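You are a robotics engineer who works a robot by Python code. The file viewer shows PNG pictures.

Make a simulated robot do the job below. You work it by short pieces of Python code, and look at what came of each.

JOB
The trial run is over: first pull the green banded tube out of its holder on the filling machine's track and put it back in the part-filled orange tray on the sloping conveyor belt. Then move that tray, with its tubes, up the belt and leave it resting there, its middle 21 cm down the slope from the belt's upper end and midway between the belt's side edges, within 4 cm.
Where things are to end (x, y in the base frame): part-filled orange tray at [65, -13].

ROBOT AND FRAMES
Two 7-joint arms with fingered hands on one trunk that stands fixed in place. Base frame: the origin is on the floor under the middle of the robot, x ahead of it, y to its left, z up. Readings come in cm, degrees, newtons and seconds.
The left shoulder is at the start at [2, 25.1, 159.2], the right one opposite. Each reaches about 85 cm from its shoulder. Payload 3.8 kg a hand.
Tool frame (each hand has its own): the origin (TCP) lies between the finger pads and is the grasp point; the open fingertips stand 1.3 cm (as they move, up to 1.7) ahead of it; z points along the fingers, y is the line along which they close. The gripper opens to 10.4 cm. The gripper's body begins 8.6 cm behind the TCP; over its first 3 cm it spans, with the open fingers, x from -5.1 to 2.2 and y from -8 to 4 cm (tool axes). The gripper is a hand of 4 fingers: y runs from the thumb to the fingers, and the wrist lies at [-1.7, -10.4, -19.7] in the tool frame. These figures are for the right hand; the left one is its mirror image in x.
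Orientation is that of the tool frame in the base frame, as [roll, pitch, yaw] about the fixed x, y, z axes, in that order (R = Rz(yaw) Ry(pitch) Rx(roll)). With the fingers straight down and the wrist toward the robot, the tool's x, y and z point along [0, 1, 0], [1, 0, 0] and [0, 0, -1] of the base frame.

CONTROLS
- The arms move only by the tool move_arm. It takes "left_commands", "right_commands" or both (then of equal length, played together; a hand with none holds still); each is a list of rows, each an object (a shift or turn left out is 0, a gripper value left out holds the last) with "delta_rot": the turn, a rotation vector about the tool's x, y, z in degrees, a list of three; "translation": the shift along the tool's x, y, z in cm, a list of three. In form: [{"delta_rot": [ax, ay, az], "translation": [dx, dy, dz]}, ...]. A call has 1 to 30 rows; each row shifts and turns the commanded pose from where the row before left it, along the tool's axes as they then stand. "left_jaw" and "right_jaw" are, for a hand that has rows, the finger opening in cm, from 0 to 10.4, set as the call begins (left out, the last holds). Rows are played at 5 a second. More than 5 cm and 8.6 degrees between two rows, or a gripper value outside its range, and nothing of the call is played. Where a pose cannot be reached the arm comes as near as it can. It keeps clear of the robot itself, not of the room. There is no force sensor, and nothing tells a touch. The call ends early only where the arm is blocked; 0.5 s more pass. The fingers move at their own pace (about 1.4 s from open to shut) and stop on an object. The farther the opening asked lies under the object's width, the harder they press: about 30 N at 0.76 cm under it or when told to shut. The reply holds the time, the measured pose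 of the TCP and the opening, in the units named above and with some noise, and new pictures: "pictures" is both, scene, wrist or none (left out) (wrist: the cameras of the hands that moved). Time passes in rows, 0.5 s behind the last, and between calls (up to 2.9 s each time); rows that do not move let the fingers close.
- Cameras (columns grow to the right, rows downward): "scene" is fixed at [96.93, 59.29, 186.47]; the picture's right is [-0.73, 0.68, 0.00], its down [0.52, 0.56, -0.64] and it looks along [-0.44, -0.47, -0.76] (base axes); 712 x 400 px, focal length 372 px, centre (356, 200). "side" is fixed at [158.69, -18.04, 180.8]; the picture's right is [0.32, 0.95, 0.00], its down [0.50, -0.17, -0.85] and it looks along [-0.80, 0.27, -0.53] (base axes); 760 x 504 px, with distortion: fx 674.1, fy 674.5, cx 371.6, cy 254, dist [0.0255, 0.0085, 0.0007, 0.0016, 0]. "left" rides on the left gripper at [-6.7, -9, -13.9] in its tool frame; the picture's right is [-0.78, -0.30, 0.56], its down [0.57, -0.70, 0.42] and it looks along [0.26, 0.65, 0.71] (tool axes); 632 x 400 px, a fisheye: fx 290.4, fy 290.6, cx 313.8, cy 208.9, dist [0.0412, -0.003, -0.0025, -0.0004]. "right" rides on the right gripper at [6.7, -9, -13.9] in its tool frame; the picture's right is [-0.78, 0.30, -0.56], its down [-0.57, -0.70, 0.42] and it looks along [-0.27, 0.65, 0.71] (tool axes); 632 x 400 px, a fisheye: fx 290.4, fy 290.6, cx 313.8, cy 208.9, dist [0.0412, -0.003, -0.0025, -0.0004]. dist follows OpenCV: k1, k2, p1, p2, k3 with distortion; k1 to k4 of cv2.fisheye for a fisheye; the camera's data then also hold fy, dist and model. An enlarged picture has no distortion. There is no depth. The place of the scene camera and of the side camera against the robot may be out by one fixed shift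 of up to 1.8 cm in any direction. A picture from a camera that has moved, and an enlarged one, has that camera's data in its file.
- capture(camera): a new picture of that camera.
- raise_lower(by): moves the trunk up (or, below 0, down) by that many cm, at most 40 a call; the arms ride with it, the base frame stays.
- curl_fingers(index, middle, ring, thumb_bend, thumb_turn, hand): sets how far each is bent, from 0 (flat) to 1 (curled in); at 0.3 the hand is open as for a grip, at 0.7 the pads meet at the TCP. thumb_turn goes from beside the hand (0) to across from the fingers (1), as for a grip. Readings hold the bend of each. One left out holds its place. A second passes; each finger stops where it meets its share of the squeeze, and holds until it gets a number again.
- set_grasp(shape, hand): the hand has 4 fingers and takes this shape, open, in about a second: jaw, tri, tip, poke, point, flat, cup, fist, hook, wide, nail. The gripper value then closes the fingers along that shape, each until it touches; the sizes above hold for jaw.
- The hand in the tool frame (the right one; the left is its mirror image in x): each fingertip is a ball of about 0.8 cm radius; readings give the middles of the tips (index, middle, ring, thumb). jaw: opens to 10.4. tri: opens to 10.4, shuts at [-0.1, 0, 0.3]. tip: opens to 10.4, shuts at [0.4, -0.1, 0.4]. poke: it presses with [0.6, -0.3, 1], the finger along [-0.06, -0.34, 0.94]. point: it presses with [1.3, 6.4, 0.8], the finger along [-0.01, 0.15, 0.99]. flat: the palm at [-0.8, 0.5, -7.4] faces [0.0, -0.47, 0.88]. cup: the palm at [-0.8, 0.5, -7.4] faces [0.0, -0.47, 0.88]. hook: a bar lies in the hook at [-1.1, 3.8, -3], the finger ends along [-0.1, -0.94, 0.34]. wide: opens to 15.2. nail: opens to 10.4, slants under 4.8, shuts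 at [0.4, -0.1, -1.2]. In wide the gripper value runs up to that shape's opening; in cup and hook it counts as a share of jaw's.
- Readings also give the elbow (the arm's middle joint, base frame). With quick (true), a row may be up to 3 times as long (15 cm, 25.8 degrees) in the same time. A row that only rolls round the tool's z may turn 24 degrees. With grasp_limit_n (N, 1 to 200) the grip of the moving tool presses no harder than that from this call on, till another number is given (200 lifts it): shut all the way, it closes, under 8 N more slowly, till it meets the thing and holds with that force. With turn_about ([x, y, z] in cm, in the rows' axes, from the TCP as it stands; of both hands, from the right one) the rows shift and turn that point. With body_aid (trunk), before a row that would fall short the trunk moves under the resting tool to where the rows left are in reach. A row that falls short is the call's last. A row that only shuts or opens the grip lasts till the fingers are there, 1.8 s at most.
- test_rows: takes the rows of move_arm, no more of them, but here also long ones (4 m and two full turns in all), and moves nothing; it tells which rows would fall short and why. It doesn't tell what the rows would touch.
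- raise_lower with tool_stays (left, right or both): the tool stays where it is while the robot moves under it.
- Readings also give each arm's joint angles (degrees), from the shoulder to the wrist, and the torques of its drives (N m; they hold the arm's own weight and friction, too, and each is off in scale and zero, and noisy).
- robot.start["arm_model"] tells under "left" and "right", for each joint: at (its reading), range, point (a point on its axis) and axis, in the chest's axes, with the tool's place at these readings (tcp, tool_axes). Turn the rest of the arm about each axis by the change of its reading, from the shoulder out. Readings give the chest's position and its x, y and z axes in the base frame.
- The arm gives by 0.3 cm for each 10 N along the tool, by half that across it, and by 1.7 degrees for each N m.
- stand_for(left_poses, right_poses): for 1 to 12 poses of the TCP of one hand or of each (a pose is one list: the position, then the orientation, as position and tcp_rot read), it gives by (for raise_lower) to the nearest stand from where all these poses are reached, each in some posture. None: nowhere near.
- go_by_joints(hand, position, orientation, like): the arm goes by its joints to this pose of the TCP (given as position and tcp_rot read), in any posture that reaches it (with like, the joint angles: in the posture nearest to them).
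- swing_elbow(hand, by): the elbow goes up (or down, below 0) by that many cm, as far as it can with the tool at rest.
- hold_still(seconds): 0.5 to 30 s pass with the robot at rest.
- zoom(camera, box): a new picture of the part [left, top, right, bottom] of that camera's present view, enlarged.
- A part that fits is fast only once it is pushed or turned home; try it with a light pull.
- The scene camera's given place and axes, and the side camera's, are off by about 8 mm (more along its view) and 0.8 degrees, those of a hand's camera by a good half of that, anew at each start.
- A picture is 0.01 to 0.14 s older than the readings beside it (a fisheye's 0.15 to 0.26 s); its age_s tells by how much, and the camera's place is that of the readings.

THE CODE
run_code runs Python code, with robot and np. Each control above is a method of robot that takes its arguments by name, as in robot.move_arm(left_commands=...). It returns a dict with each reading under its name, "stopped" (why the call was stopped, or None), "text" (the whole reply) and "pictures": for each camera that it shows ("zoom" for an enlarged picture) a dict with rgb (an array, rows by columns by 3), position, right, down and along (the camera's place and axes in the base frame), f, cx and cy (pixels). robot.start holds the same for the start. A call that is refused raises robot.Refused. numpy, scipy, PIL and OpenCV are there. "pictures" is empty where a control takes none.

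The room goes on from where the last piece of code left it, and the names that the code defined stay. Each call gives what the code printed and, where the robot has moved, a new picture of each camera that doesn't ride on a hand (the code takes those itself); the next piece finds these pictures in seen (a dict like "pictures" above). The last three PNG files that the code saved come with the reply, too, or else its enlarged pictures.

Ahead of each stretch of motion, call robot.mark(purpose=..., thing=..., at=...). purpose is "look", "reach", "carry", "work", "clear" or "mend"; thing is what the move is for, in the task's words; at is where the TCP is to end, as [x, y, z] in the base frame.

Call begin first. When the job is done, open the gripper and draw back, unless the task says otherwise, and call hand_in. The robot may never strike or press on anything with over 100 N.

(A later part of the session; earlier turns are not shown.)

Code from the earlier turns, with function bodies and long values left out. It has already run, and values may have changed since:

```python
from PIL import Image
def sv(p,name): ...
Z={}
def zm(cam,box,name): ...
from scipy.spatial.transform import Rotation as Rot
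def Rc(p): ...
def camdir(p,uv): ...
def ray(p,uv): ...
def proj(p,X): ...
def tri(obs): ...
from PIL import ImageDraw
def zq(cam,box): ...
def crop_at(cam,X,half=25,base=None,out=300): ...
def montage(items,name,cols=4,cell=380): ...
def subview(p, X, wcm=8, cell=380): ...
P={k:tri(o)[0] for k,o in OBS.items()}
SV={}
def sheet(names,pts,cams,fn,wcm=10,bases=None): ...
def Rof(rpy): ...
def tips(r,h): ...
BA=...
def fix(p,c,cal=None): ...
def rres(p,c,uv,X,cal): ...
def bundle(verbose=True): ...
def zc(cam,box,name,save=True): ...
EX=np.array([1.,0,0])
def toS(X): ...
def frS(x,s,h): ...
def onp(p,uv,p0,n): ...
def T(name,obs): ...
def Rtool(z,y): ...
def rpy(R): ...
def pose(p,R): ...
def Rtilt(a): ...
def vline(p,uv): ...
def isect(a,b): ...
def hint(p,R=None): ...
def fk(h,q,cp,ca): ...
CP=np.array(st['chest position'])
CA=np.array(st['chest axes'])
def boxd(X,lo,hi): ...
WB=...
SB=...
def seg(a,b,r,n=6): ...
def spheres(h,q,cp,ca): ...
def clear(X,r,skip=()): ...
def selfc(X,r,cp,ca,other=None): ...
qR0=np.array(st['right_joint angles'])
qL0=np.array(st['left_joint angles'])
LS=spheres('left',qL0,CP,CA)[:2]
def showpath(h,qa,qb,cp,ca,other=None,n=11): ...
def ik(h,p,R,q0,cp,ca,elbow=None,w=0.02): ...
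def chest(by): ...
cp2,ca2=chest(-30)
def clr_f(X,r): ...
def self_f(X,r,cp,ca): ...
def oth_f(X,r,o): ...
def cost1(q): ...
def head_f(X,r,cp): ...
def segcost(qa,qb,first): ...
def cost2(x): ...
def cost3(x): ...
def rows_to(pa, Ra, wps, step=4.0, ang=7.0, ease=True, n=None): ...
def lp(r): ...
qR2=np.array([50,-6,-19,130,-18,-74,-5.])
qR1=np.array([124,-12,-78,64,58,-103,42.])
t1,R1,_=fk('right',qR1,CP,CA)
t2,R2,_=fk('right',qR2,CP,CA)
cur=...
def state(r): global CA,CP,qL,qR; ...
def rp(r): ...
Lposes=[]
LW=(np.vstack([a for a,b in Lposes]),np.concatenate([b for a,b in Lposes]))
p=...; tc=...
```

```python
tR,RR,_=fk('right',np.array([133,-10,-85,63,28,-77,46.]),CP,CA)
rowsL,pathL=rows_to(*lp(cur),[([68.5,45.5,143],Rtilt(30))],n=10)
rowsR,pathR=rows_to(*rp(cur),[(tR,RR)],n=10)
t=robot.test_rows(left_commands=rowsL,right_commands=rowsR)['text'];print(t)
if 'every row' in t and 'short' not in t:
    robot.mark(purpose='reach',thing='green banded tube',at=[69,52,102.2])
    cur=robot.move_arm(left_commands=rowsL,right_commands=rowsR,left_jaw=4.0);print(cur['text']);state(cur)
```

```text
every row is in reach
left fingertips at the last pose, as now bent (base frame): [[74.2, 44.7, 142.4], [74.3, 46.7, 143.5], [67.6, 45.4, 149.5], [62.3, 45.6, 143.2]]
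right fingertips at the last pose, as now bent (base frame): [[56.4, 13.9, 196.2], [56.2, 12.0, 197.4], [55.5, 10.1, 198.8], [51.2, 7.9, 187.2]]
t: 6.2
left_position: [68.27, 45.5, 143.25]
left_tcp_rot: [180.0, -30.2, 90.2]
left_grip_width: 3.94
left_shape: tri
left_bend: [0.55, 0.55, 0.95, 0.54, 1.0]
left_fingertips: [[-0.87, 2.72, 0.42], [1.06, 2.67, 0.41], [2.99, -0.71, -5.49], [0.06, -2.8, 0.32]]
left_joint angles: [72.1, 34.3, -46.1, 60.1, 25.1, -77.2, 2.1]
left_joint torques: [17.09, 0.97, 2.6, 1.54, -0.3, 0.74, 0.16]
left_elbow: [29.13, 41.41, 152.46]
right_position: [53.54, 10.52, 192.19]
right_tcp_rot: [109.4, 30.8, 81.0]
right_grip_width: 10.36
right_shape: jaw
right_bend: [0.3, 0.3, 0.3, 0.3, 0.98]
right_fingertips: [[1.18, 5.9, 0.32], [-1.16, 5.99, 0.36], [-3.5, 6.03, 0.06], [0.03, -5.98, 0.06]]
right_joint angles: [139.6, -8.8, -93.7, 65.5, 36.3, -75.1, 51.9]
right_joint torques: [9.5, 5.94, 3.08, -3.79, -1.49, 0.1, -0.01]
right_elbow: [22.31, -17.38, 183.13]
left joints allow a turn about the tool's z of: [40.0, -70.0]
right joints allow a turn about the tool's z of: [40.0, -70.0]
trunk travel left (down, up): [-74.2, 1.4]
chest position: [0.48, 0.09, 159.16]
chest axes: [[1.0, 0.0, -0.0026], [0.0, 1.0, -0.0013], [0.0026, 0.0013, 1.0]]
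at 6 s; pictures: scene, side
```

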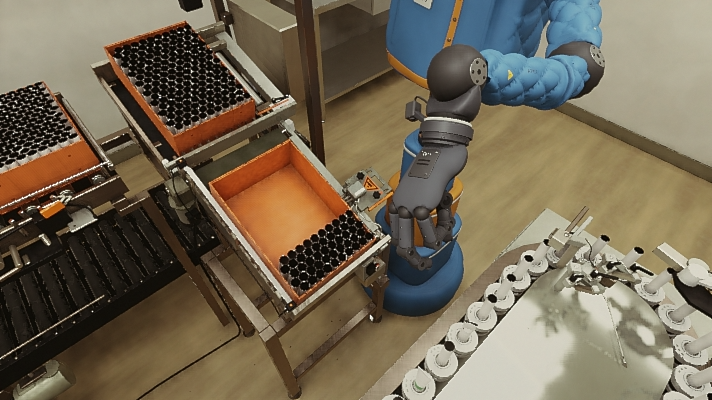

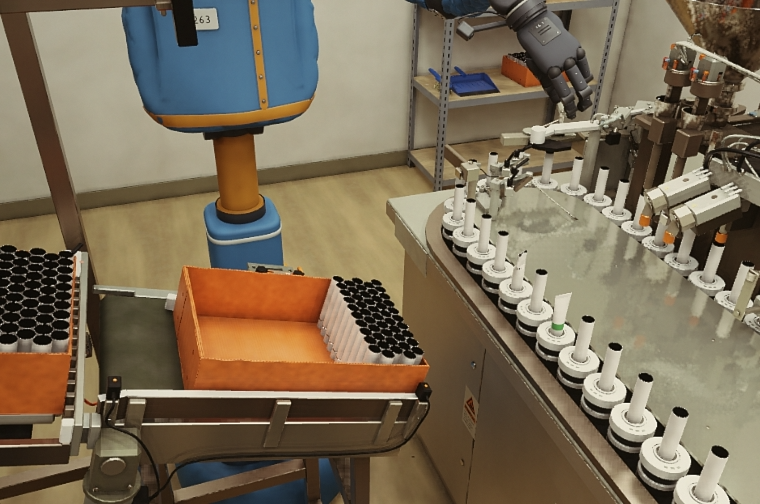

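```python
Lhi=robot.capture(camera='left')['pictures']['left']
print(clear(*spheres('left',qL,cp2,ca2)[:2]),clear(*spheres('right',qR,cp2,ca2)[:2]))
cur=robot.raise_lower(by=-30);print(cur['text']);state(cur)
Lpre=robot.capture(camera='left')['pictures']['left']
Image.fromarray(Lpre['rgb']).resize((1264,800),Image.LANCZOS).save('l1.png')
```

```text
(4.7, 'mt_b', 22) (10.3, 'post', 5)
t: 10.4
left_position: [68.22, 45.55, 113.31]
left_tcp_rot: [180.0, -30.2, 90.2]
left_grip_width: 3.94
left_shape: tri
left_bend: [0.55, 0.55, 0.95, 0.54, 1.0]
left_fingertips: [[-0.87, 2.72, 0.42], [1.06, 2.67, 0.41], [2.99, -0.71, -5.49], [0.06, -2.8, 0.32]]
left_joint angles: [66.9, 30.9, -29.2, 66.7, 14.5, -83.3, -4.7]
left_joint torques: [17.1, 1.0, 1.59, 2.49, -0.24, 0.82, 0.14]
left_elbow: [30.23, 40.32, 119.09]
right_position: [53.45, 10.46, 162.09]
right_tcp_rot: [109.4, 30.9, 80.8]
right_grip_width: 10.36
right_shape: jaw
right_bend: [0.3, 0.3, 0.3, 0.3, 0.98]
right_fingertips: [[1.18, 5.9, 0.32], [-1.16, 5.99, 0.36], [-3.5, 6.03, 0.06], [0.03, -5.98, 0.06]]
right_joint angles: [117.4, -15.7, -54.8, 68.3, -0.8, -86.6, 24.4]
right_joint torques: [10.29, 3.43, 3.61, -0.18, -1.44, 0.94, 0.19]
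right_elbow: [30.56, -14.11, 143.43]
trunk travel left (down, up): [-44.2, 31.4]
chest position: [2.03, 0.08, 128.99]
chest axes: [[0.9989, -0.0001, -0.0469], [0.0, 1.0, -0.0016], [0.0469, 0.0016, 0.9989]]
at 10 s; pictures: scene, side, l1.png
```

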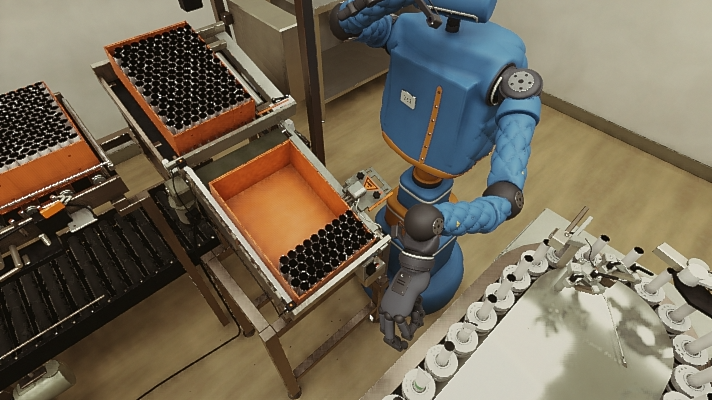

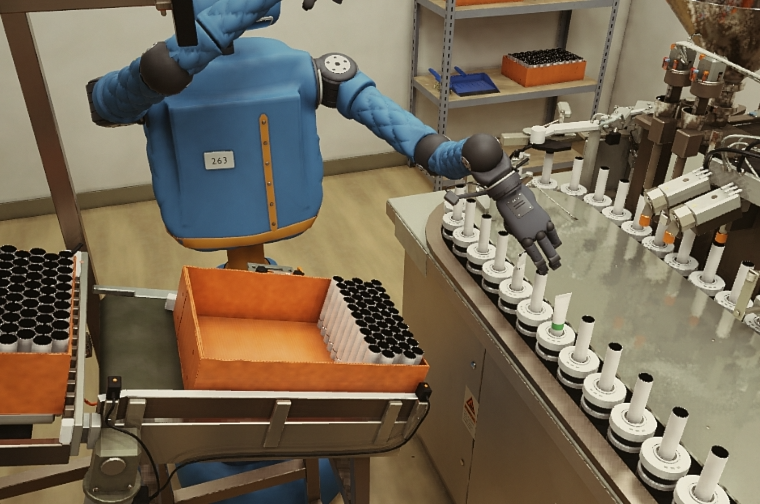

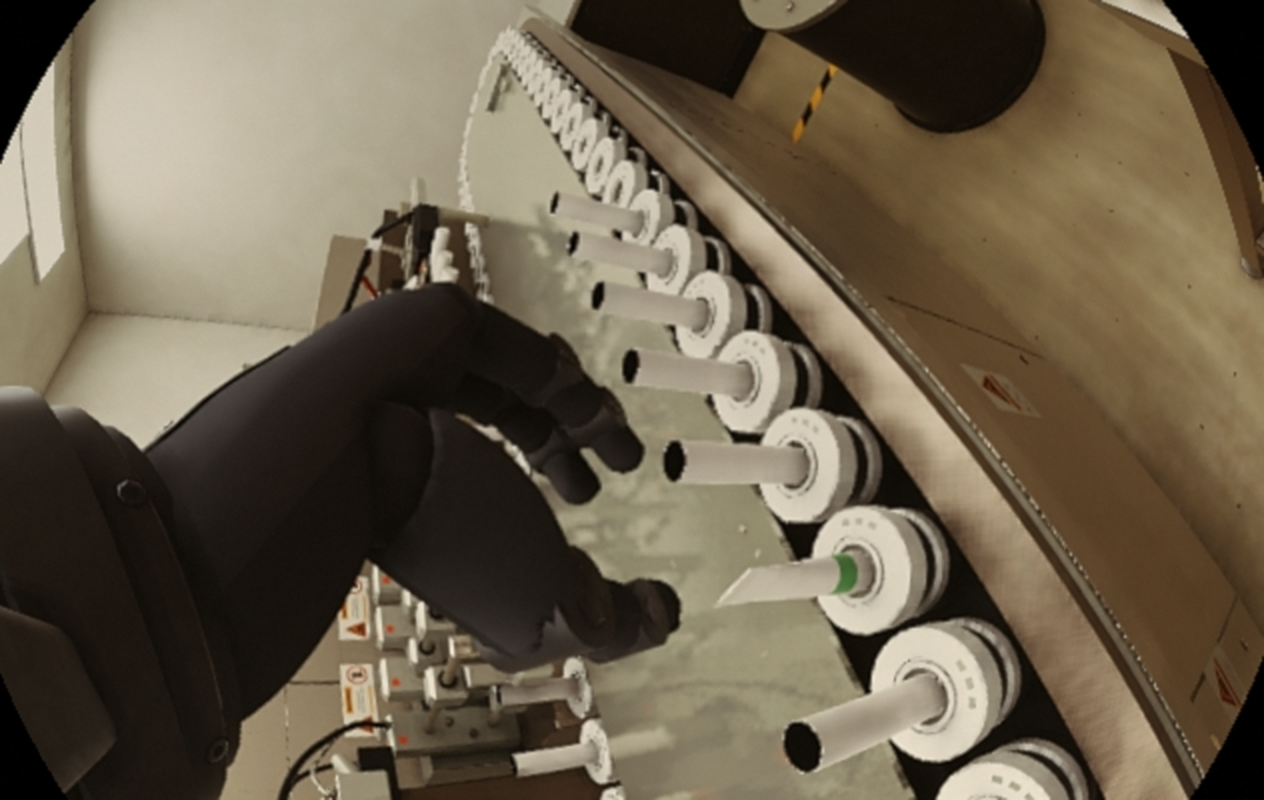

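```python
p=zq('left',[325,210,470,390]);Z['l_g']=p
q=fix(p,'left');im=Image.fromarray(p['rgb']).resize((1264,1264),Image.LANCZOS);d=ImageDraw.Draw(im)
for k in ['g1','g2','n1','n2','holder']:
    u,v=proj(q,P[k])[0]*2+0.5;print(k,(u-.5)/2,(v-.5)/2);d.ellipse([u-3,v-3,u+3,v+3],outline=(255,0,0))
for X in tips(cur,'left'):
    u,v=proj(q,X)[0]*2+0.5;d.ellipse([u-3,v-3,u+3,v+3],outline=(0,255,255))
im.save('ov.png')
P['Lm']=tips(cur,'left')[1];P['Lc']=np.array(cur['left_position'])
items=[]
for c in ['scene','side']:
    p=fix(crop_at(c,P['Lc'],half=45),c);q=subview(p,P['Lc'],12,600);im=Image.fromarray(q['rgb']);d=ImageDraw.Draw(im)
    for X in tips(cur,'left'):
        u,v=proj(q,X)[0];d.ellipse([u-40,v-40,u+40,v+40],outline=(0,255,255))
    items.append((c,im))
montage(items,'m1.png',2,600)
```

```text
g1 214.42721660703205 210.78733160855083
g2 158.70091498165243 268.6492603158785
n1 317.74243020242324 522.6846767993749
n2 99.0346381892418 54.56812725818585
holder 374.62011009338573 223.2028029750718
at 10 s; pictures: ov.png, m1.png
```

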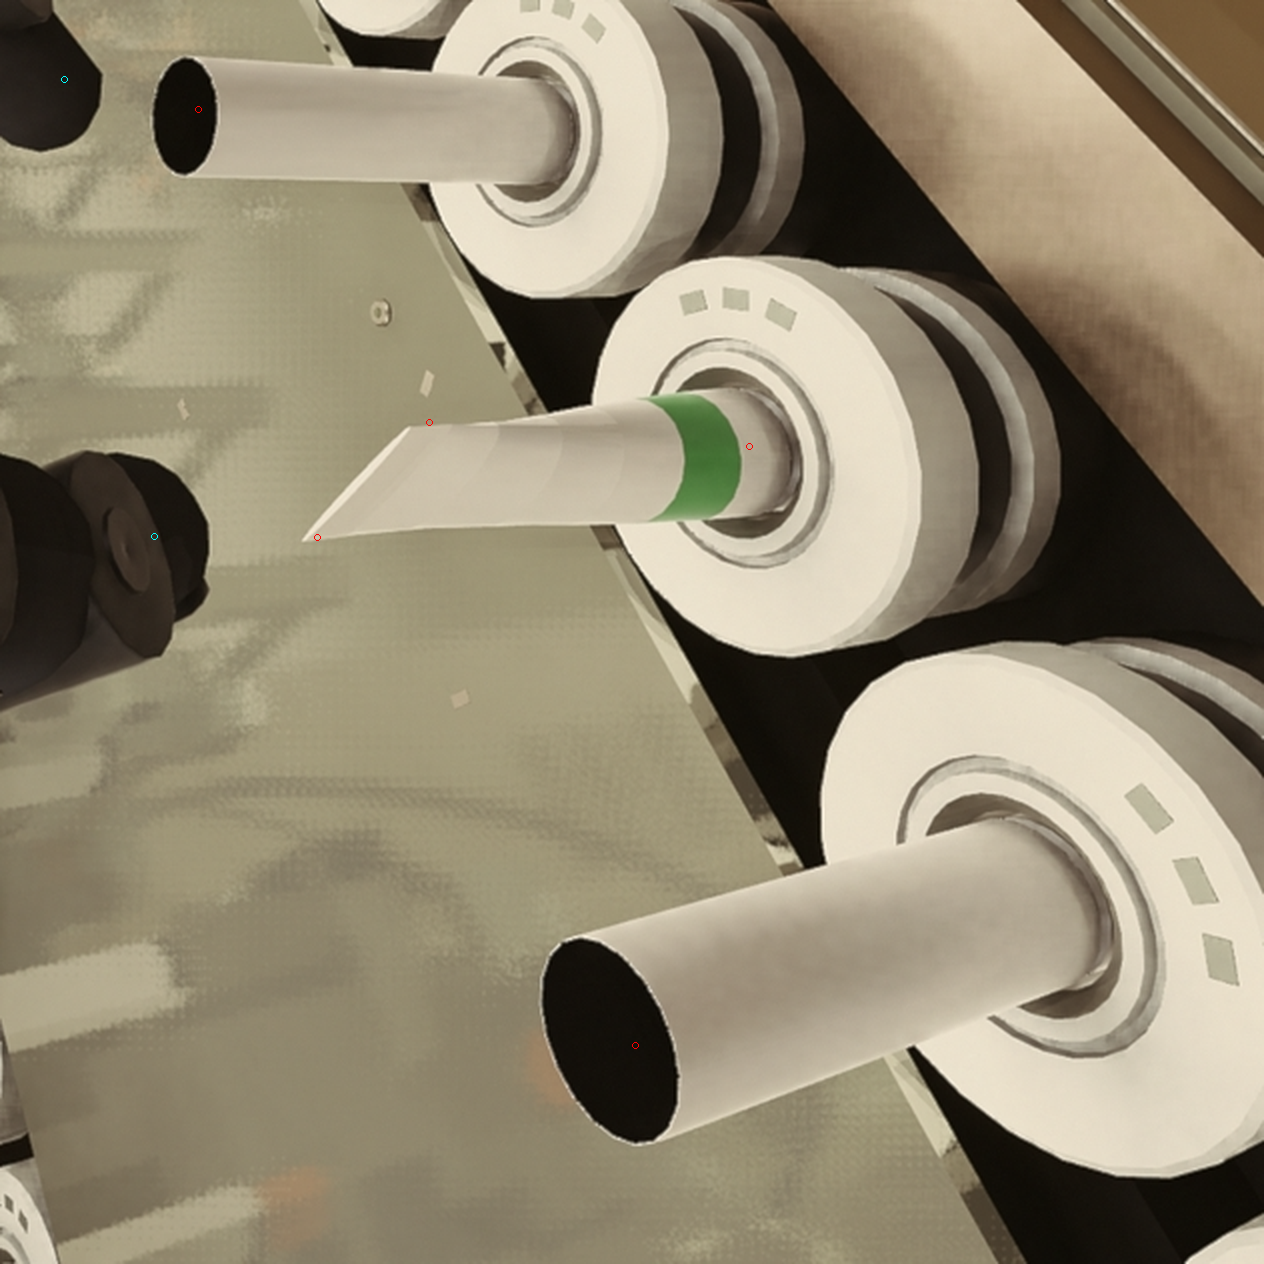

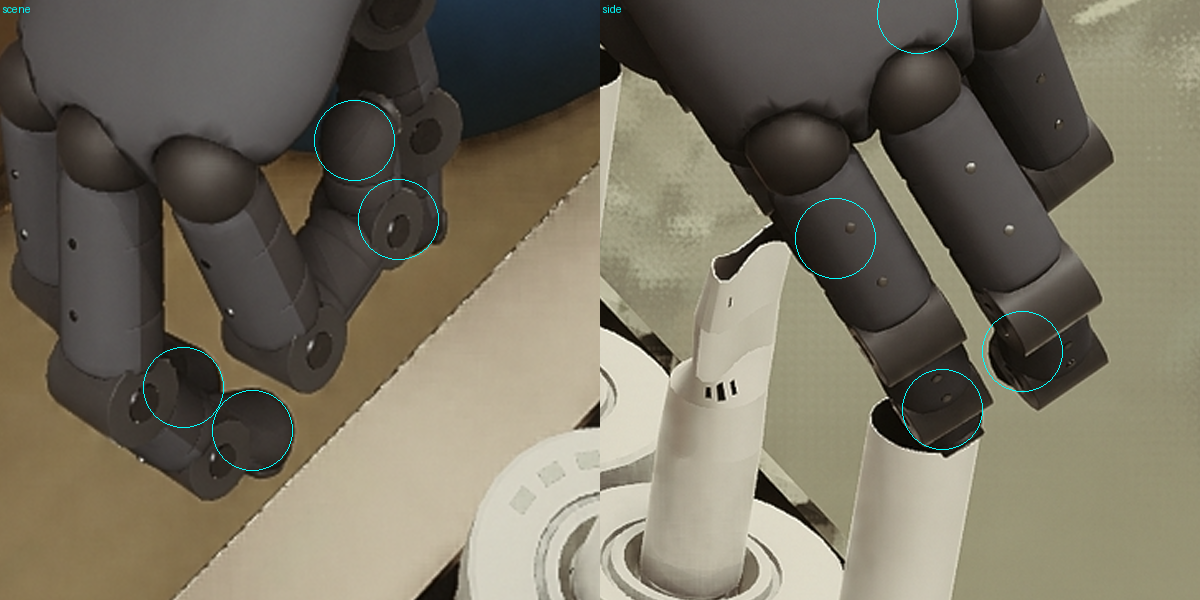

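```python
for k,uv in [('g1',(204.5,213.5)),('g2',(151.5,270)),('n1',(305,520)),('n2',(92,58))]:
    BA[k].append((Z['l_g'],'left',uv))
bundle()
G=(P['g1']+P['g2'])/2;print('top',G)
GP=np.array([G[0]+0.05,G[1]-0.05+0.1,G[2]-2.1]) 
Rg=Rtilt(30)
# fingertip middles when shut
for nm,v in [('index',[-0.7,1.2,0.4]),('middle',[1.06,1.2,0.4]),('thumb',[0,-1.2,0.3])]: print(nm,GP+Rg@np.array(v)-G)
rows,path=rows_to(*lp(cur),[(GP,Rg)],step=3.0)
print(len(rows),robot.test_rows(left_commands=rows)['text'])
q,e1,e2=ik('left',GP,Rg,qL,CP,CA,np.array(cur['left_elbow']));X,r,tc,R,pp=spheres('left',q,CP,CA);print(q,pp[3],clear(X[:19],r[:19]),clear(X[20:21],r[20:21]))
```

```text
scene [ 1.16 -0.86  1.15  0.43  0.11 -0.02]
side [-0.64 -0.27  0.98 -0.32  0.34 -0.58]
left [ 0.08  0.09 -0.25 -0.28 -0.29  0.27]
right [ 0.19  0.26 -0.21  0.14 -0.12  0.2 ]
A [ 51.7  -16.79 114.21] [0.01 0.01 0.02 0.04]
B [ 77.83 -16.84 114.22] [0.03 0.02 0.05 0.05]
C [ 77.8   20.35 102.38] [0.04 0.01 0.09 0.06]
D [ 51.74  20.33 102.37] [0.03 0.03 0.05]
g1 [ 69.09  50.25 104.6 ] [0.01 0.01 0.01 0.05]
g2 [ 69.12  53.86 104.57] [0.03 0.03 0.01 0.01]
n1 [ 61.    52.03 104.62] [0.02 0.01 0.04]
n2 [ 77.15  52.07 104.54] [0.01 0.02 0.04]
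n3 [ 85.29  52.08 104.5 ] [0.02 0.05]
led [79.7  19.1  99.89] [0. 0.]
tD [ 53.26  19.22 103.9 ] [0.02 0.01 0.04 0.02]
[0.2  0.07 0.12 0.18 0.18 0.14 0.08 0.15 0.15 0.22 0.24 0.09 0.09 0.24 0.07]
top [ 69.11  52.06 104.58]
index [ 1.25 -0.36 -2.8 ]
middle [ 1.25  1.17 -1.92]
thumb [-1.15  0.2  -2.36]
7 every row is in reach
left fingertips at the last pose, as now bent (base frame): [[72.0, 51.5, 101.7], [72.0, 53.2, 102.7], [68.5, 52.0, 108.6], [66.5, 52.2, 102.2]]
[ 62.81  32.91 -32.55  49.19  18.3  -61.4   -6.41] [ 29.07  41.25 117.28] (5.6, 'mt_a', 18) (10.3, 'mt_a', 0)
at 10 s; pictures: scene, side
```

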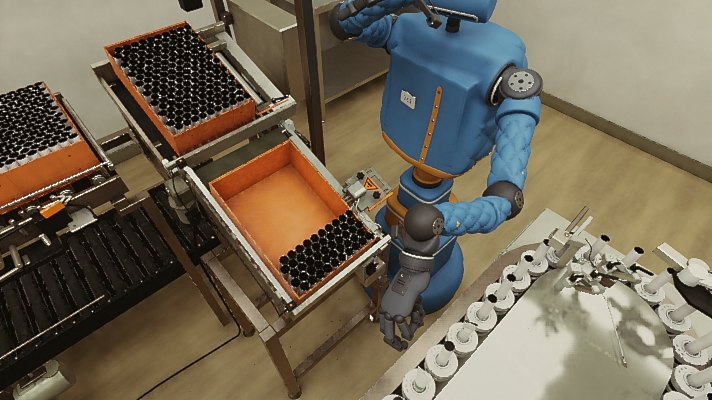

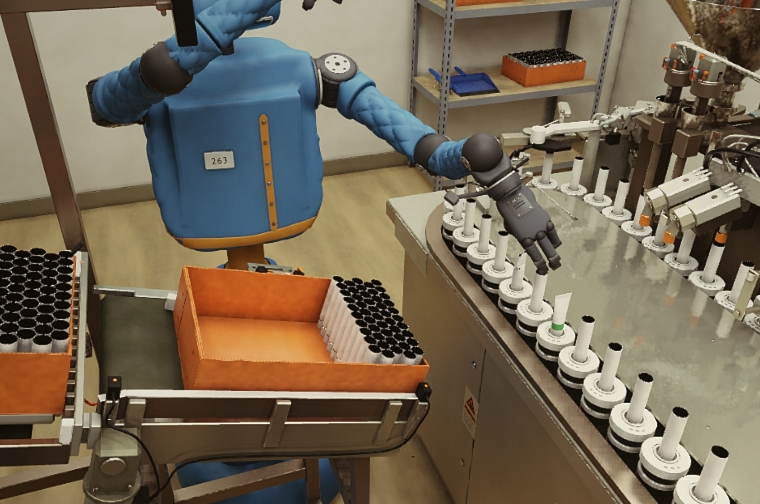

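```python
GP=np.array([G[0]+0.03,G[1]-0.25,G[2]-2.3])
rows,path=rows_to(*lp(cur),[(GP-5.5*Rg[:,2],Rg),(GP,Rg)],step=3.0)
robot.mark(purpose='reach',thing='green banded tube',at=[float(v) for v in GP])
cur=robot.move_arm(left_commands=rows);state(cur)
def brief(r):
    print(r['stopped'],'t',r['t'],'L',r['left_position'],r['left_tcp_rot'],'w',r['left_grip_width'],'el',r['left_elbow'],'tips',r['left_fingertips'],'tq',r['left_joint torques'],'| R',r['right_position'],'el',r['right_elbow'],'chest',r['chest position'])
brief(cur);print(GP)
def look(X,fn='m1.png',wcm=14,cams=('scene','side','left'),marks=(),cell=520):
    items=[]
    for c in cams:
        base=robot.capture(camera=c)['pictures'][c]
        dep=np.linalg.norm(np.array(X)-base['position'])
        half=max(25,0.8*wcm*base['f']/dep)
        p=fix(crop_at(c,X,half=half,base=fix(base,c)),c);q=subview(p,X,wcm,cell);SV['last',c]=q
        im=Image.fromarray(q['rgb']);d=ImageDraw.Draw(im)
        for M in marks:
            u,v=proj(q,M)[0];d.ellipse([u-3,v-3,u+3,v+3],outline=(255,0,0))
        items.append((c,im))
    montage(items,fn,len(cams),cell)
look(GP-[0,0,2])
```

```text
None t 12.2 L [69.15, 51.85, 102.13] [179.7, -29.8, 90.4] w 3.94 el [28.93, 40.87, 116.46] tips [[-0.88, 2.86, 0.39], [1.06, 2.67, 0.41], [2.99, -0.71, -5.49], [0.06, -2.8, 0.32]] tq [15.93, 2.36, 1.38, 3.67, -0.26, 0.82, 0.22] | R [53.49, 10.5, 162.03] el [30.55, -14.19, 143.59] chest [2.04, 0.1, 128.99]
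[ 69.14  51.81 102.28]
at 12 s; pictures: scene, side, m1.png
```

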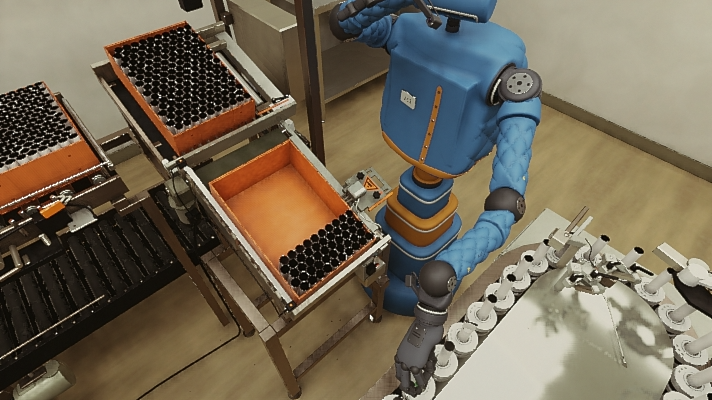

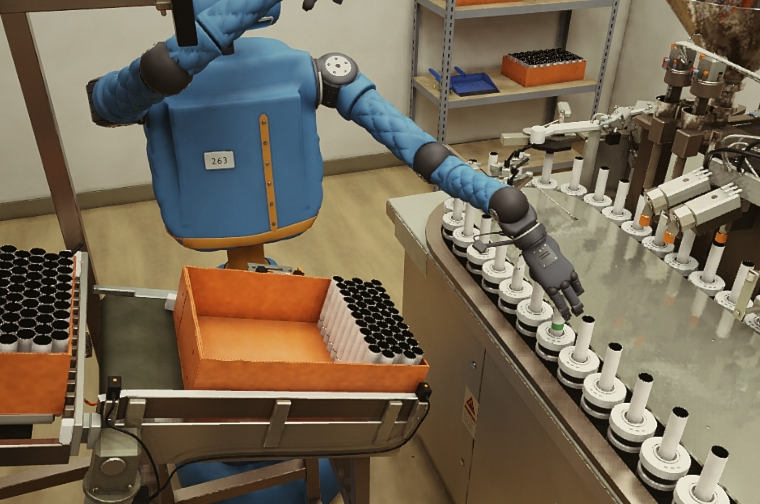

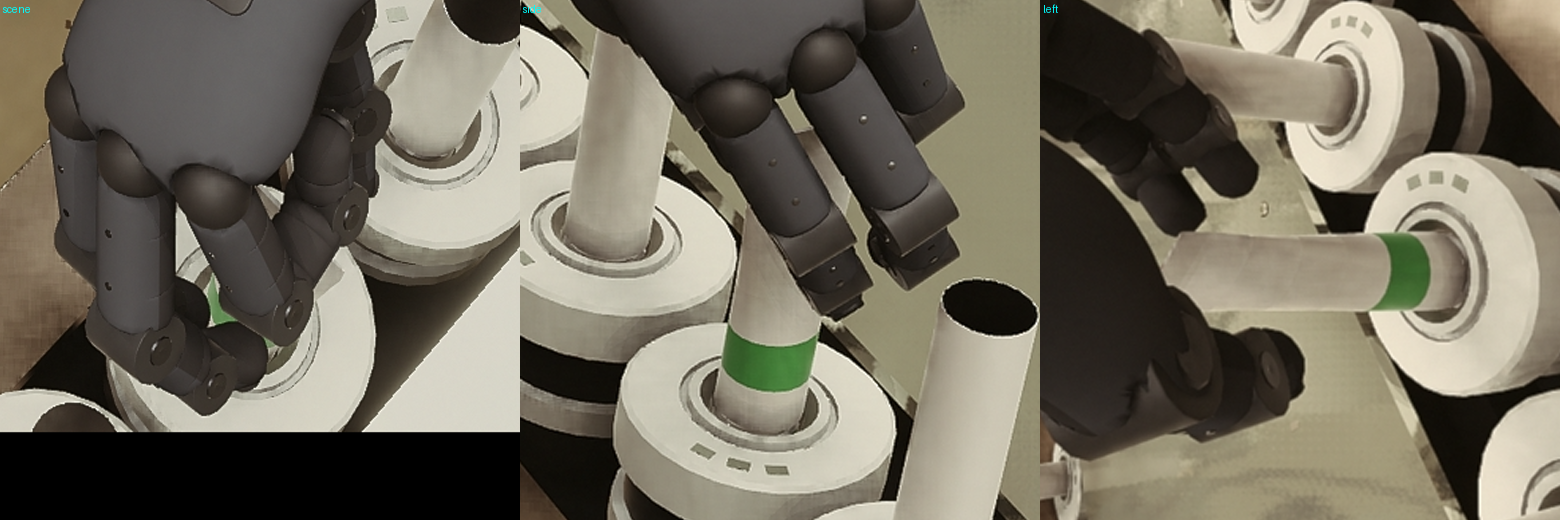

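```python
ZR={'translation':[0,0,0],'delta_rot':[0,0,0]}
cur=robot.move_arm(left_commands=[ZR],left_jaw=0,grasp_limit_n=12);state(cur);brief(cur);print(cur['text'])
look(GP-[0,0,2])
```

```text
None t 14.1 L [69.18, 51.81, 102.14] [179.7, -29.8, 90.3] w 0.47 el [28.93, 40.87, 116.46] tips [[-0.71, 0.67, 0.39], [1.11, 0.6, 0.39], [2.97, -0.61, -5.58], [-0.05, -1.44, 0.18]] tq [16.25, 2.67, 1.35, 3.23, -0.2, 0.72, 0.16] | R [53.51, 10.51, 162.02] el [30.53, -13.83, 143.34] chest [2.04, 0.09, 128.98]
t: 14.1
left_position: [69.18, 51.81, 102.14]
left_tcp_rot: [179.7, -29.8, 90.3]
left_grip_width: 0.47
left_shape: tri
left_bend: [0.7, 0.7, 0.96, 0.65, 1.0]
left_fingertips: [[-0.71, 0.67, 0.39], [1.11, 0.6, 0.39], [2.97, -0.61, -5.58], [-0.05, -1.44, 0.18]]
left_joint angles: [60.2, 31.9, -27.7, 52.4, 15.1, -63.3, -7.0]
left_joint torques: [16.25, 2.67, 1.35, 3.23, -0.2, 0.72, 0.16]
left_elbow: [28.93, 40.87, 116.46]
right_position: [53.51, 10.51, 162.02]
right_tcp_rot: [109.4, 30.9, 80.9]
right_grip_width: 10.36
right_shape: jaw
right_bend: [0.3, 0.3, 0.3, 0.3, 0.98]
right_fingertips: [[1.18, 5.9, 0.32], [-1.16, 5.99, 0.36], [-3.5, 6.03, 0.06], [0.03, -5.98, 0.06]]
right_joint angles: [117.4, -15.6, -54.9, 68.4, -0.8, -86.6, 24.5]
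right_joint torques: [10.41, 3.63, 3.85, 0.03, -1.35, 0.76, 0.1]
right_elbow: [30.53, -13.83, 143.34]
left joints allow a turn about the tool's z of: [30.0, -60.0]
trunk travel left (down, up): [-44.2, 31.4]
chest position: [2.04, 0.09, 128.98]
chest axes: [[0.9989, -0.0001, -0.047], [0.0, 1.0, -0.0017], [0.047, 0.0017, 0.9989]]
at 14 s; pictures: scene, side, m1.png
```

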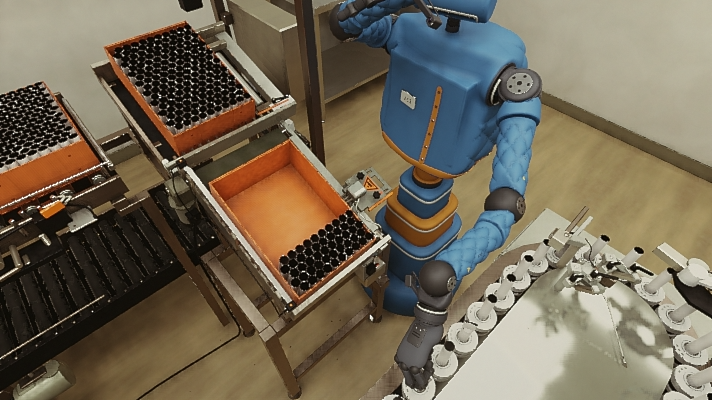

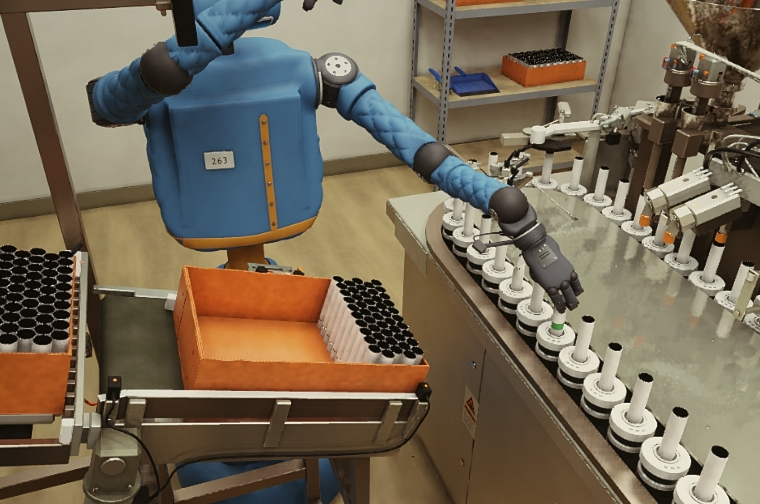

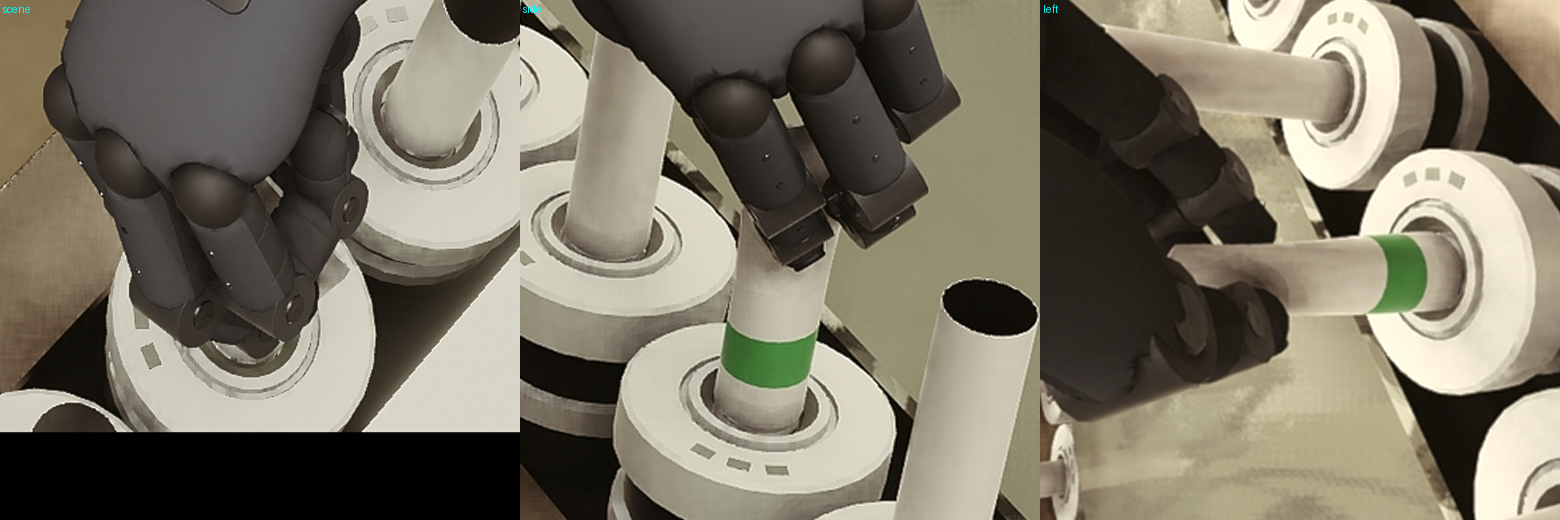

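```python
def rows_pts(pa,Ra,pts):
    rows=[];p,R=np.array(pa,float),Ra
    for p2,R2 in pts:
        p2=np.array(p2,float)
        rows.append({'translation':[float(v) for v in R.T@(p2-p)],'delta_rot':[float(v) for v in Rot.from_matrix(R.T@R2).as_rotvec(degrees=True)]});p,R=p2,R2
    return rows
CMD=(GP.copy(),Rg.copy())
pts=[(GP+[dx,0,dz],Rg) for dx,dz in [(0.15,0.3),(0.25,0.9),(0.25,1.6),(0.25,2.4),(0.25,3.4),(0.25,4.6),(0.25,5.6)]]
robot.mark(purpose='work',thing='green banded tube',at=[float(v) for v in pts[-1][0]])
cur=robot.move_arm(left_commands=rows_pts(*CMD,pts));CMD=pts[-1];state(cur);brief(cur)
look(CMD[0]-[0,0,5],wcm=18)
```

```text
None t 15.9 L [69.63, 51.76, 107.88] [179.7, -29.8, 90.3] w 0.36 el [29.72, 41.21, 118.82] tips [[-0.65, 0.65, 0.33], [1.12, 0.57, 0.24], [3.05, -0.55, -6.38], [-0.04, -1.42, 0.17]] tq [17.23, 2.18, 1.42, 3.29, -0.16, 0.77, 0.13] | R [53.49, 10.49, 162.02] el [30.53, -14.14, 143.32] chest [2.04, 0.09, 128.99]
at 16 s; pictures: scene, side, m1.png
```

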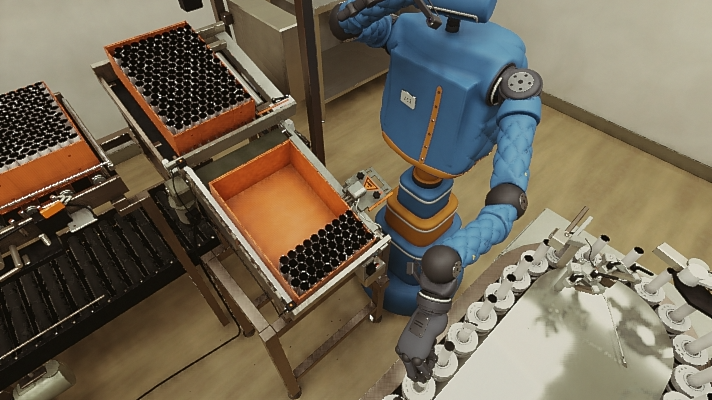

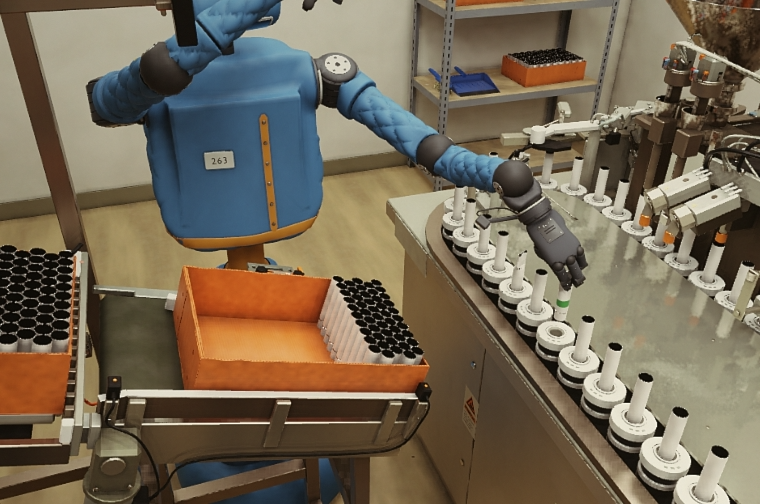

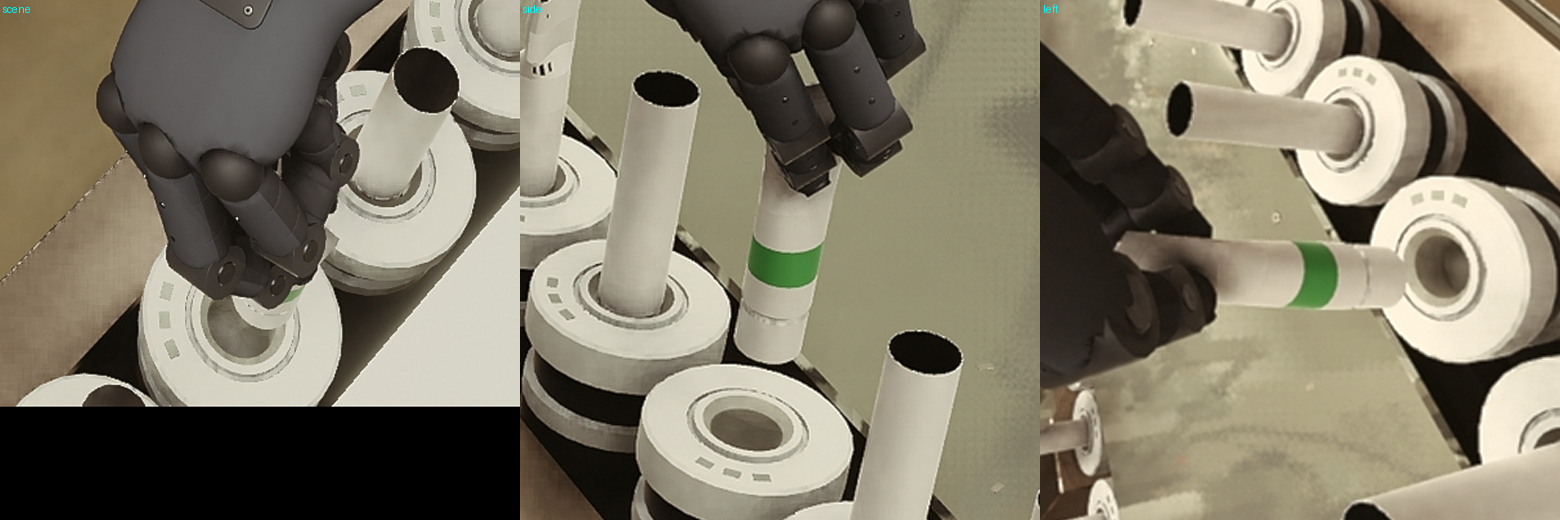

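```python
S_,L_=SV['last','side'],SV['last','left']
cb,e1=tri([(S_,(248.5,343)),(L_,(351,278))]);bd,e2=tri([(S_,(266,253.5)),(L_,(265,275.5))])
print(cb,e1,bd,e2,(bd-cb)/np.linalg.norm(bd-cb))
pT,RT=lp(cur);print('in tool',RT.T@(cb-pT),RT.T@(bd-pT))
zc('scene',[260,195,400,315],'c_tb',False);zc('side',[300,260,440,400],'s_tb',False)
O=(P['A']+P['B'])/2*np.array([0,1,1]);uu=(P['C']+P['D']-P['A']-P['B'])/2;th=np.arctan2(-uu[2],uu[1]);print(O,np.degrees(th))
U=np.array([0,np.cos(th),-np.sin(th)]);N=np.array([0,np.sin(th),np.cos(th)]);MS=np.c_[EX,U,N]
T('t5_0',[('s_tb',(264,69)),('c_tb',(420,61))])
T('t5_4',[('s_tb',(319,172)),('c_tb',(329,127))])
T('t5_5',[('s_tb',(333,200)),('c_tb',(305,143))])
T('t5_9',[('s_tb',(397,320)),('c_tb',(203,217))])
# overlay of tube foot circles for candidate floor heights
p=zc('side',[305,290,365,360],'s_foot',False);im=Image.fromarray(p['rgb']).resize((1520,1010),Image.LANCZOS);d=ImageDraw.Draw(im)
s0=toS(P['t5_0'])
for i,h,col in [(0,-10.1,(0,255,255)),(2,-10.1,(0,255,255)),(1,-10.4,(0,255,0)),(3,-10.4,(0,255,0))]:
    c=[frS(s0[0]+2.42*i+1.1*np.cos(a),s0[1]+1.1*np.sin(a),h) for a in np.linspace(0,2*np.pi,40)]
    d.line([tuple(x) for x in proj(p,c)*2+0.5],fill=col)
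im.save('ov.png')
```

```text
[68.79 52.35 98.58] [0.17 0.17] [ 68.99  52.24 102.71] [0.1 0.1] [ 0.05 -0.03  1.  ]
in tool [-4.1  -0.88  8.36] [-2.15 -0.66  4.73]
[  0.   -16.81 114.22] 17.688328387695943
t5_0 [ 53.29  11.27 106.41] S [53.29 29.13  1.09] [0.01 0.01]
t5_4 [ 62.97  11.32 106.38] S [62.97 29.18  1.08] [0.01 0.01]
t5_5 [ 65.35  11.27 106.38] S [65.35 29.14  1.06] [0.03 0.03]
t5_9 [ 75.05  11.32 106.38] S [75.05 29.18  1.07] [0. 0.]
at 16 s; pictures: ov.png
```

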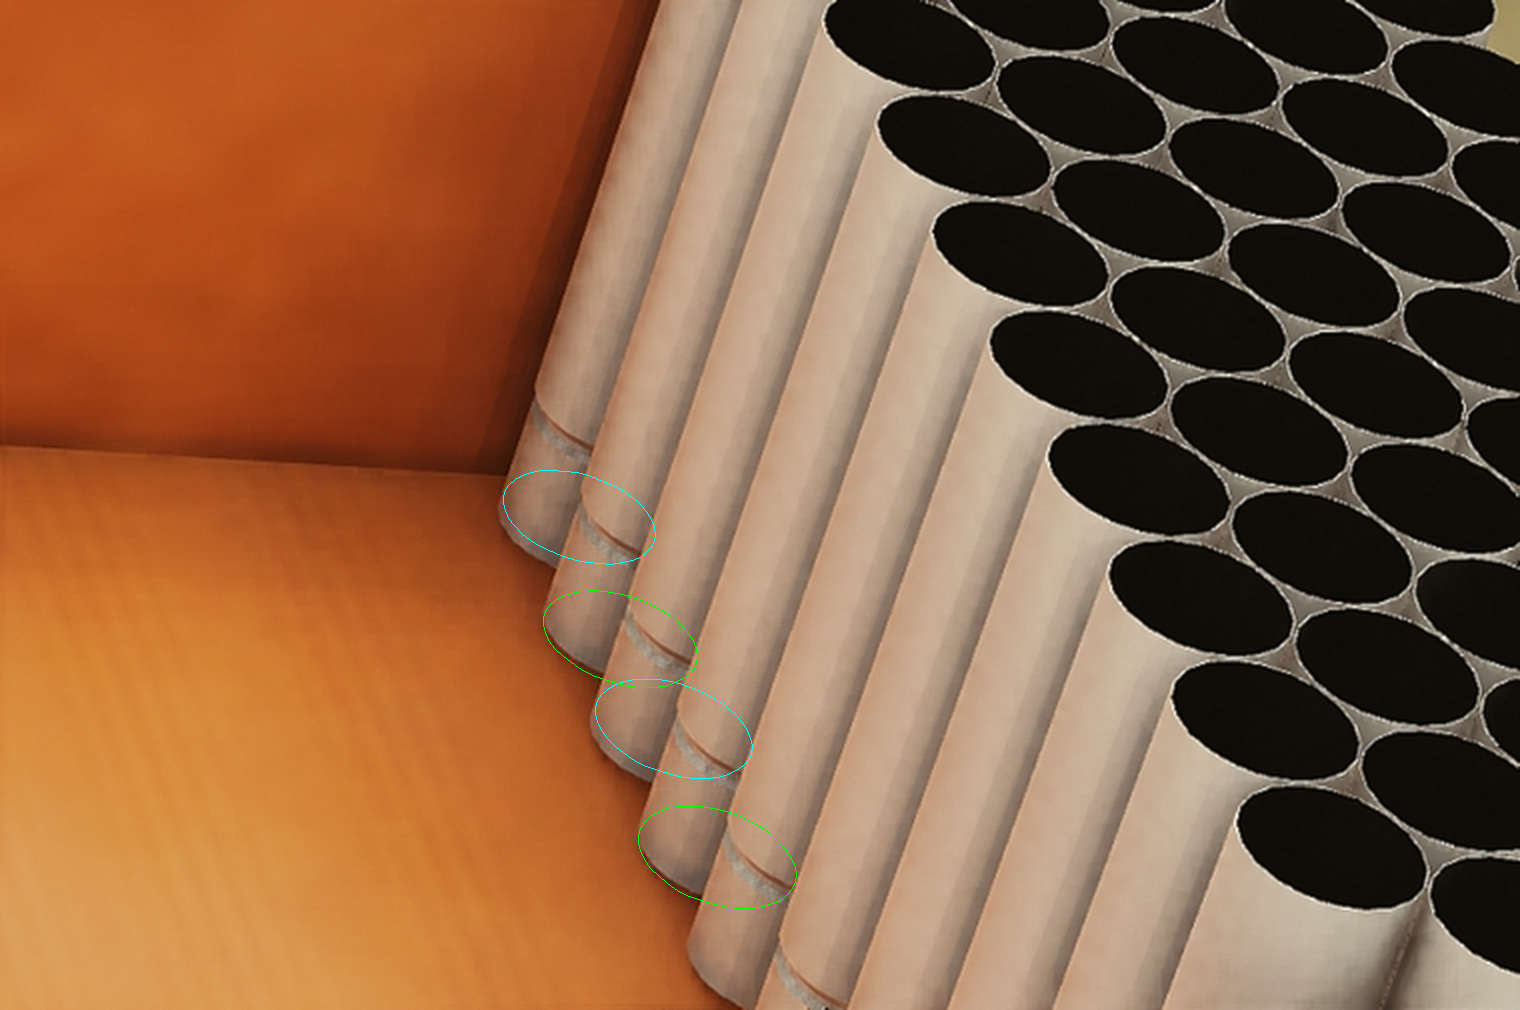

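```python
capT=RT.T@(cb-pT)
axW=np.array([0.048,-0.031,1]);axW/=np.linalg.norm(axW);axT=RT.T@axW
a=th-np.radians(9);axD=np.array([0,np.sin(a),np.cos(a)])
v=np.cross(axW,axD);Rp=Rot.from_rotvec(v/np.linalg.norm(v)*np.arcsin(np.linalg.norm(v))).as_matrix()@RT
capD=frS(64.16,26.6,-10.2);PP=capD-Rp@capT;print(capD,PP,rpy(Rp))
def Rmix(Ra,Rb,t): return Ra@Rot.from_rotvec(Rot.from_matrix(Ra.T@Rb).as_rotvec()*t).as_matrix()
wps=[(np.array([68,44,112.5]),Rmix(Rg,Rp,0.1)),(np.array([65.8,25,118.8]),Rmix(Rg,Rp,0.5)),(np.array([PP[0],10.5,118.6]),Rmix(Rg,Rp,0.9)),(PP+[0,-0.2,8],Rp),(PP+[0,-0.2,1.8],Rp)]
rows,path=rows_to(*CMD,wps,step=3.6)
print(len(rows),robot.test_rows(left_commands=rows)['text'])
q=qL.copy()
for p,R in path:
    q,e1,e2=ik('left',p,R,q,CP,CA);X,r,tc,_,pp=spheres('left',q,CP,CA)
    cap=p+R@capT
    print(p,'capS',toS(cap),'tubes %.1f'%(boxd(toS(cap)[None],*SB['tubes'])[0]-1.15),q.round(0),'el',pp[3],clear(X[:19],r[:19]),clear(X[20:21],r[20:21]))
```

```text
[64.16  5.43 96.42] [ 64.56   6.54 105.7 ] [176.92 -19.29  91.88]
18 every row is in reach
left fingertips at the last pose, as now bent (base frame): [[65.3, 5.7, 107.0], [65.2, 7.4, 107.7], [63.7, 7.0, 114.5], [63.2, 6.3, 107.3]]
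[ 69.19  50.8  108.57] capS [68.31 69.53  6.49] tubes 30.1 [ 66.  32. -28.  54.  16. -71.  -9.] el [ 29.9   40.88 118.66] (8.2, 'clamp', 7) (15.1, 'mt_a', 0)
[ 68.77  48.62 109.99] capS [67.91 66.97  7.16] tubes 27.7 [ 65.  31. -28.  59.  15. -75.  -7.] el [ 29.92  40.7  118.43] (8.3, 'clamp', 7) (17.7, 'mt_a', 0)
[ 68.25  45.63 111.71] capS [67.4  63.54  7.87] tubes 24.6 [ 66.  30. -28.  65.  14. -80.  -5.] el [ 30.19  40.15 118.31] (8.8, 'clamp', 7) (18.3, 'tubes', 0)
[ 67.79  42.54 113.17] capS [66.97 60.07  8.28] tubes 21.4 [ 66.  29. -29.  69.  14. -85.  -2.] el [ 30.64  39.31 118.3 ] (9.6, 'clamp', 7) (18.0, 'tubes', 0)
[ 67.37  39.35 114.65] capS [66.58 56.47  8.68] tubes 18.1 [ 67.  27. -29.  72.  13. -90.  -0.] el [ 31.27  38.2  118.49] (10.8, 'clamp', 7) (18.3, 'tubes', 0)
[ 66.97  36.09 116.09] capS [66.22 52.81  9.02] tubes 15.0 [ 68.  24. -30.  74.  12. -94.   2.] el [ 32.    36.85 118.84] (12.4, 'clamp', 7) (18.9, 'tubes', 0)
[ 66.6   32.77 117.36] capS [65.88 49.15  9.18] tubes 12.0 [ 69.  21. -31.  75.  11. -97.   5.] el [ 32.74  35.28 119.27] (14.1, 'clamp', 7) (19.2, 'tubes', 0)
[ 66.24  29.41 118.3 ] capS [65.56 45.55  9.01] tubes 9.2 [  71.   18.  -32.   76.   10. -100.    7.] el [ 33.41  33.54 119.65] (16.0, 'clamp', 7) (19.2, 'tubes', 0)
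[ 65.9   26.04 118.77] capS [65.25 42.08  8.4 ] tubes 6.8 [  71.   15.  -33.   76.    8. -102.    9.] el [ 33.95  31.69 119.89] (17.9, 'clamp', 7) (19.0, 'tubes', 0)
[ 65.55  22.55 118.8 ] capS [64.94 38.61  7.32] tubes 5.0 [  72.   11.  -34.   76.    7. -104.   12.] el [ 34.32  29.73 119.94] (19.7, 'clamp', 6) (18.9, 'tubes', 0)
[ 65.15  18.84 118.77] capS [64.59 34.91  6.13] tubes 3.8 [  72.    7.  -36.   75.    6. -105.   15.] el [ 34.61  27.52 120.07] (19.5, 'tubes', 10) (18.2, 'tray', 0)
[ 64.8   15.17 118.72] capS [64.29 31.27  4.92] tubes 2.6 [  73.    3.  -37.   74.    4. -105.   18.] el [ 34.79  25.23 120.35] (19.0, 'tubes', 10) (17.3, 'tray', 0)
[ 64.59  11.87 118.65] capS [64.12 27.98  3.81] tubes 1.5 [  74.   -0.  -38.   71.    3. -105.   21.] el [ 34.83  23.07 120.75] (18.6, 'tray', 18) (16.4, 'tray', 0)
[ 64.56   8.98 117.94] capS [64.12 25.32  2.22] tubes 1.7 [  74.   -4.  -39.   68.    2. -104.   23.] el [ 34.68  21.15 120.9 ] (17.1, 'tray', 18) (15.0, 'tray', 0)
[ 64.56   6.56 114.75] capS [64.15 23.89 -1.56] tubes 3.0 [  71.   -6.  -41.   66.    1. -101.   27.] el [ 34.09  19.8  119.52] (13.4, 'tray', 18) (11.4, 'tray', 0)
[ 64.56   6.34 111.52] capS [64.16 24.64 -4.71] tubes 2.2 [ 68.  -6. -42.  67.  -0. -99.  28.] el [ 33.49  20.   117.67] (10.3, 'tray', 18) (8.2, 'tray', 0)
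[ 64.56   6.34 108.84] capS [64.16 25.46 -7.27] tubes 1.4 [ 65.  -5. -43.  67.  -1. -96.  30.] el [ 32.95  20.22 116.26] (7.7, 'tray', 18) (5.7, 'tray', 0)
[ 64.56   6.34 107.5 ] capS [64.16 25.86 -8.55] tubes 1.0 [ 64.  -5. -43.  66.  -2. -95.  30.] el [ 32.67  20.31 115.6 ] (6.4, 'tray', 18) (4.4, 'tray', 0)
at 16 s; pictures: scene, side
```

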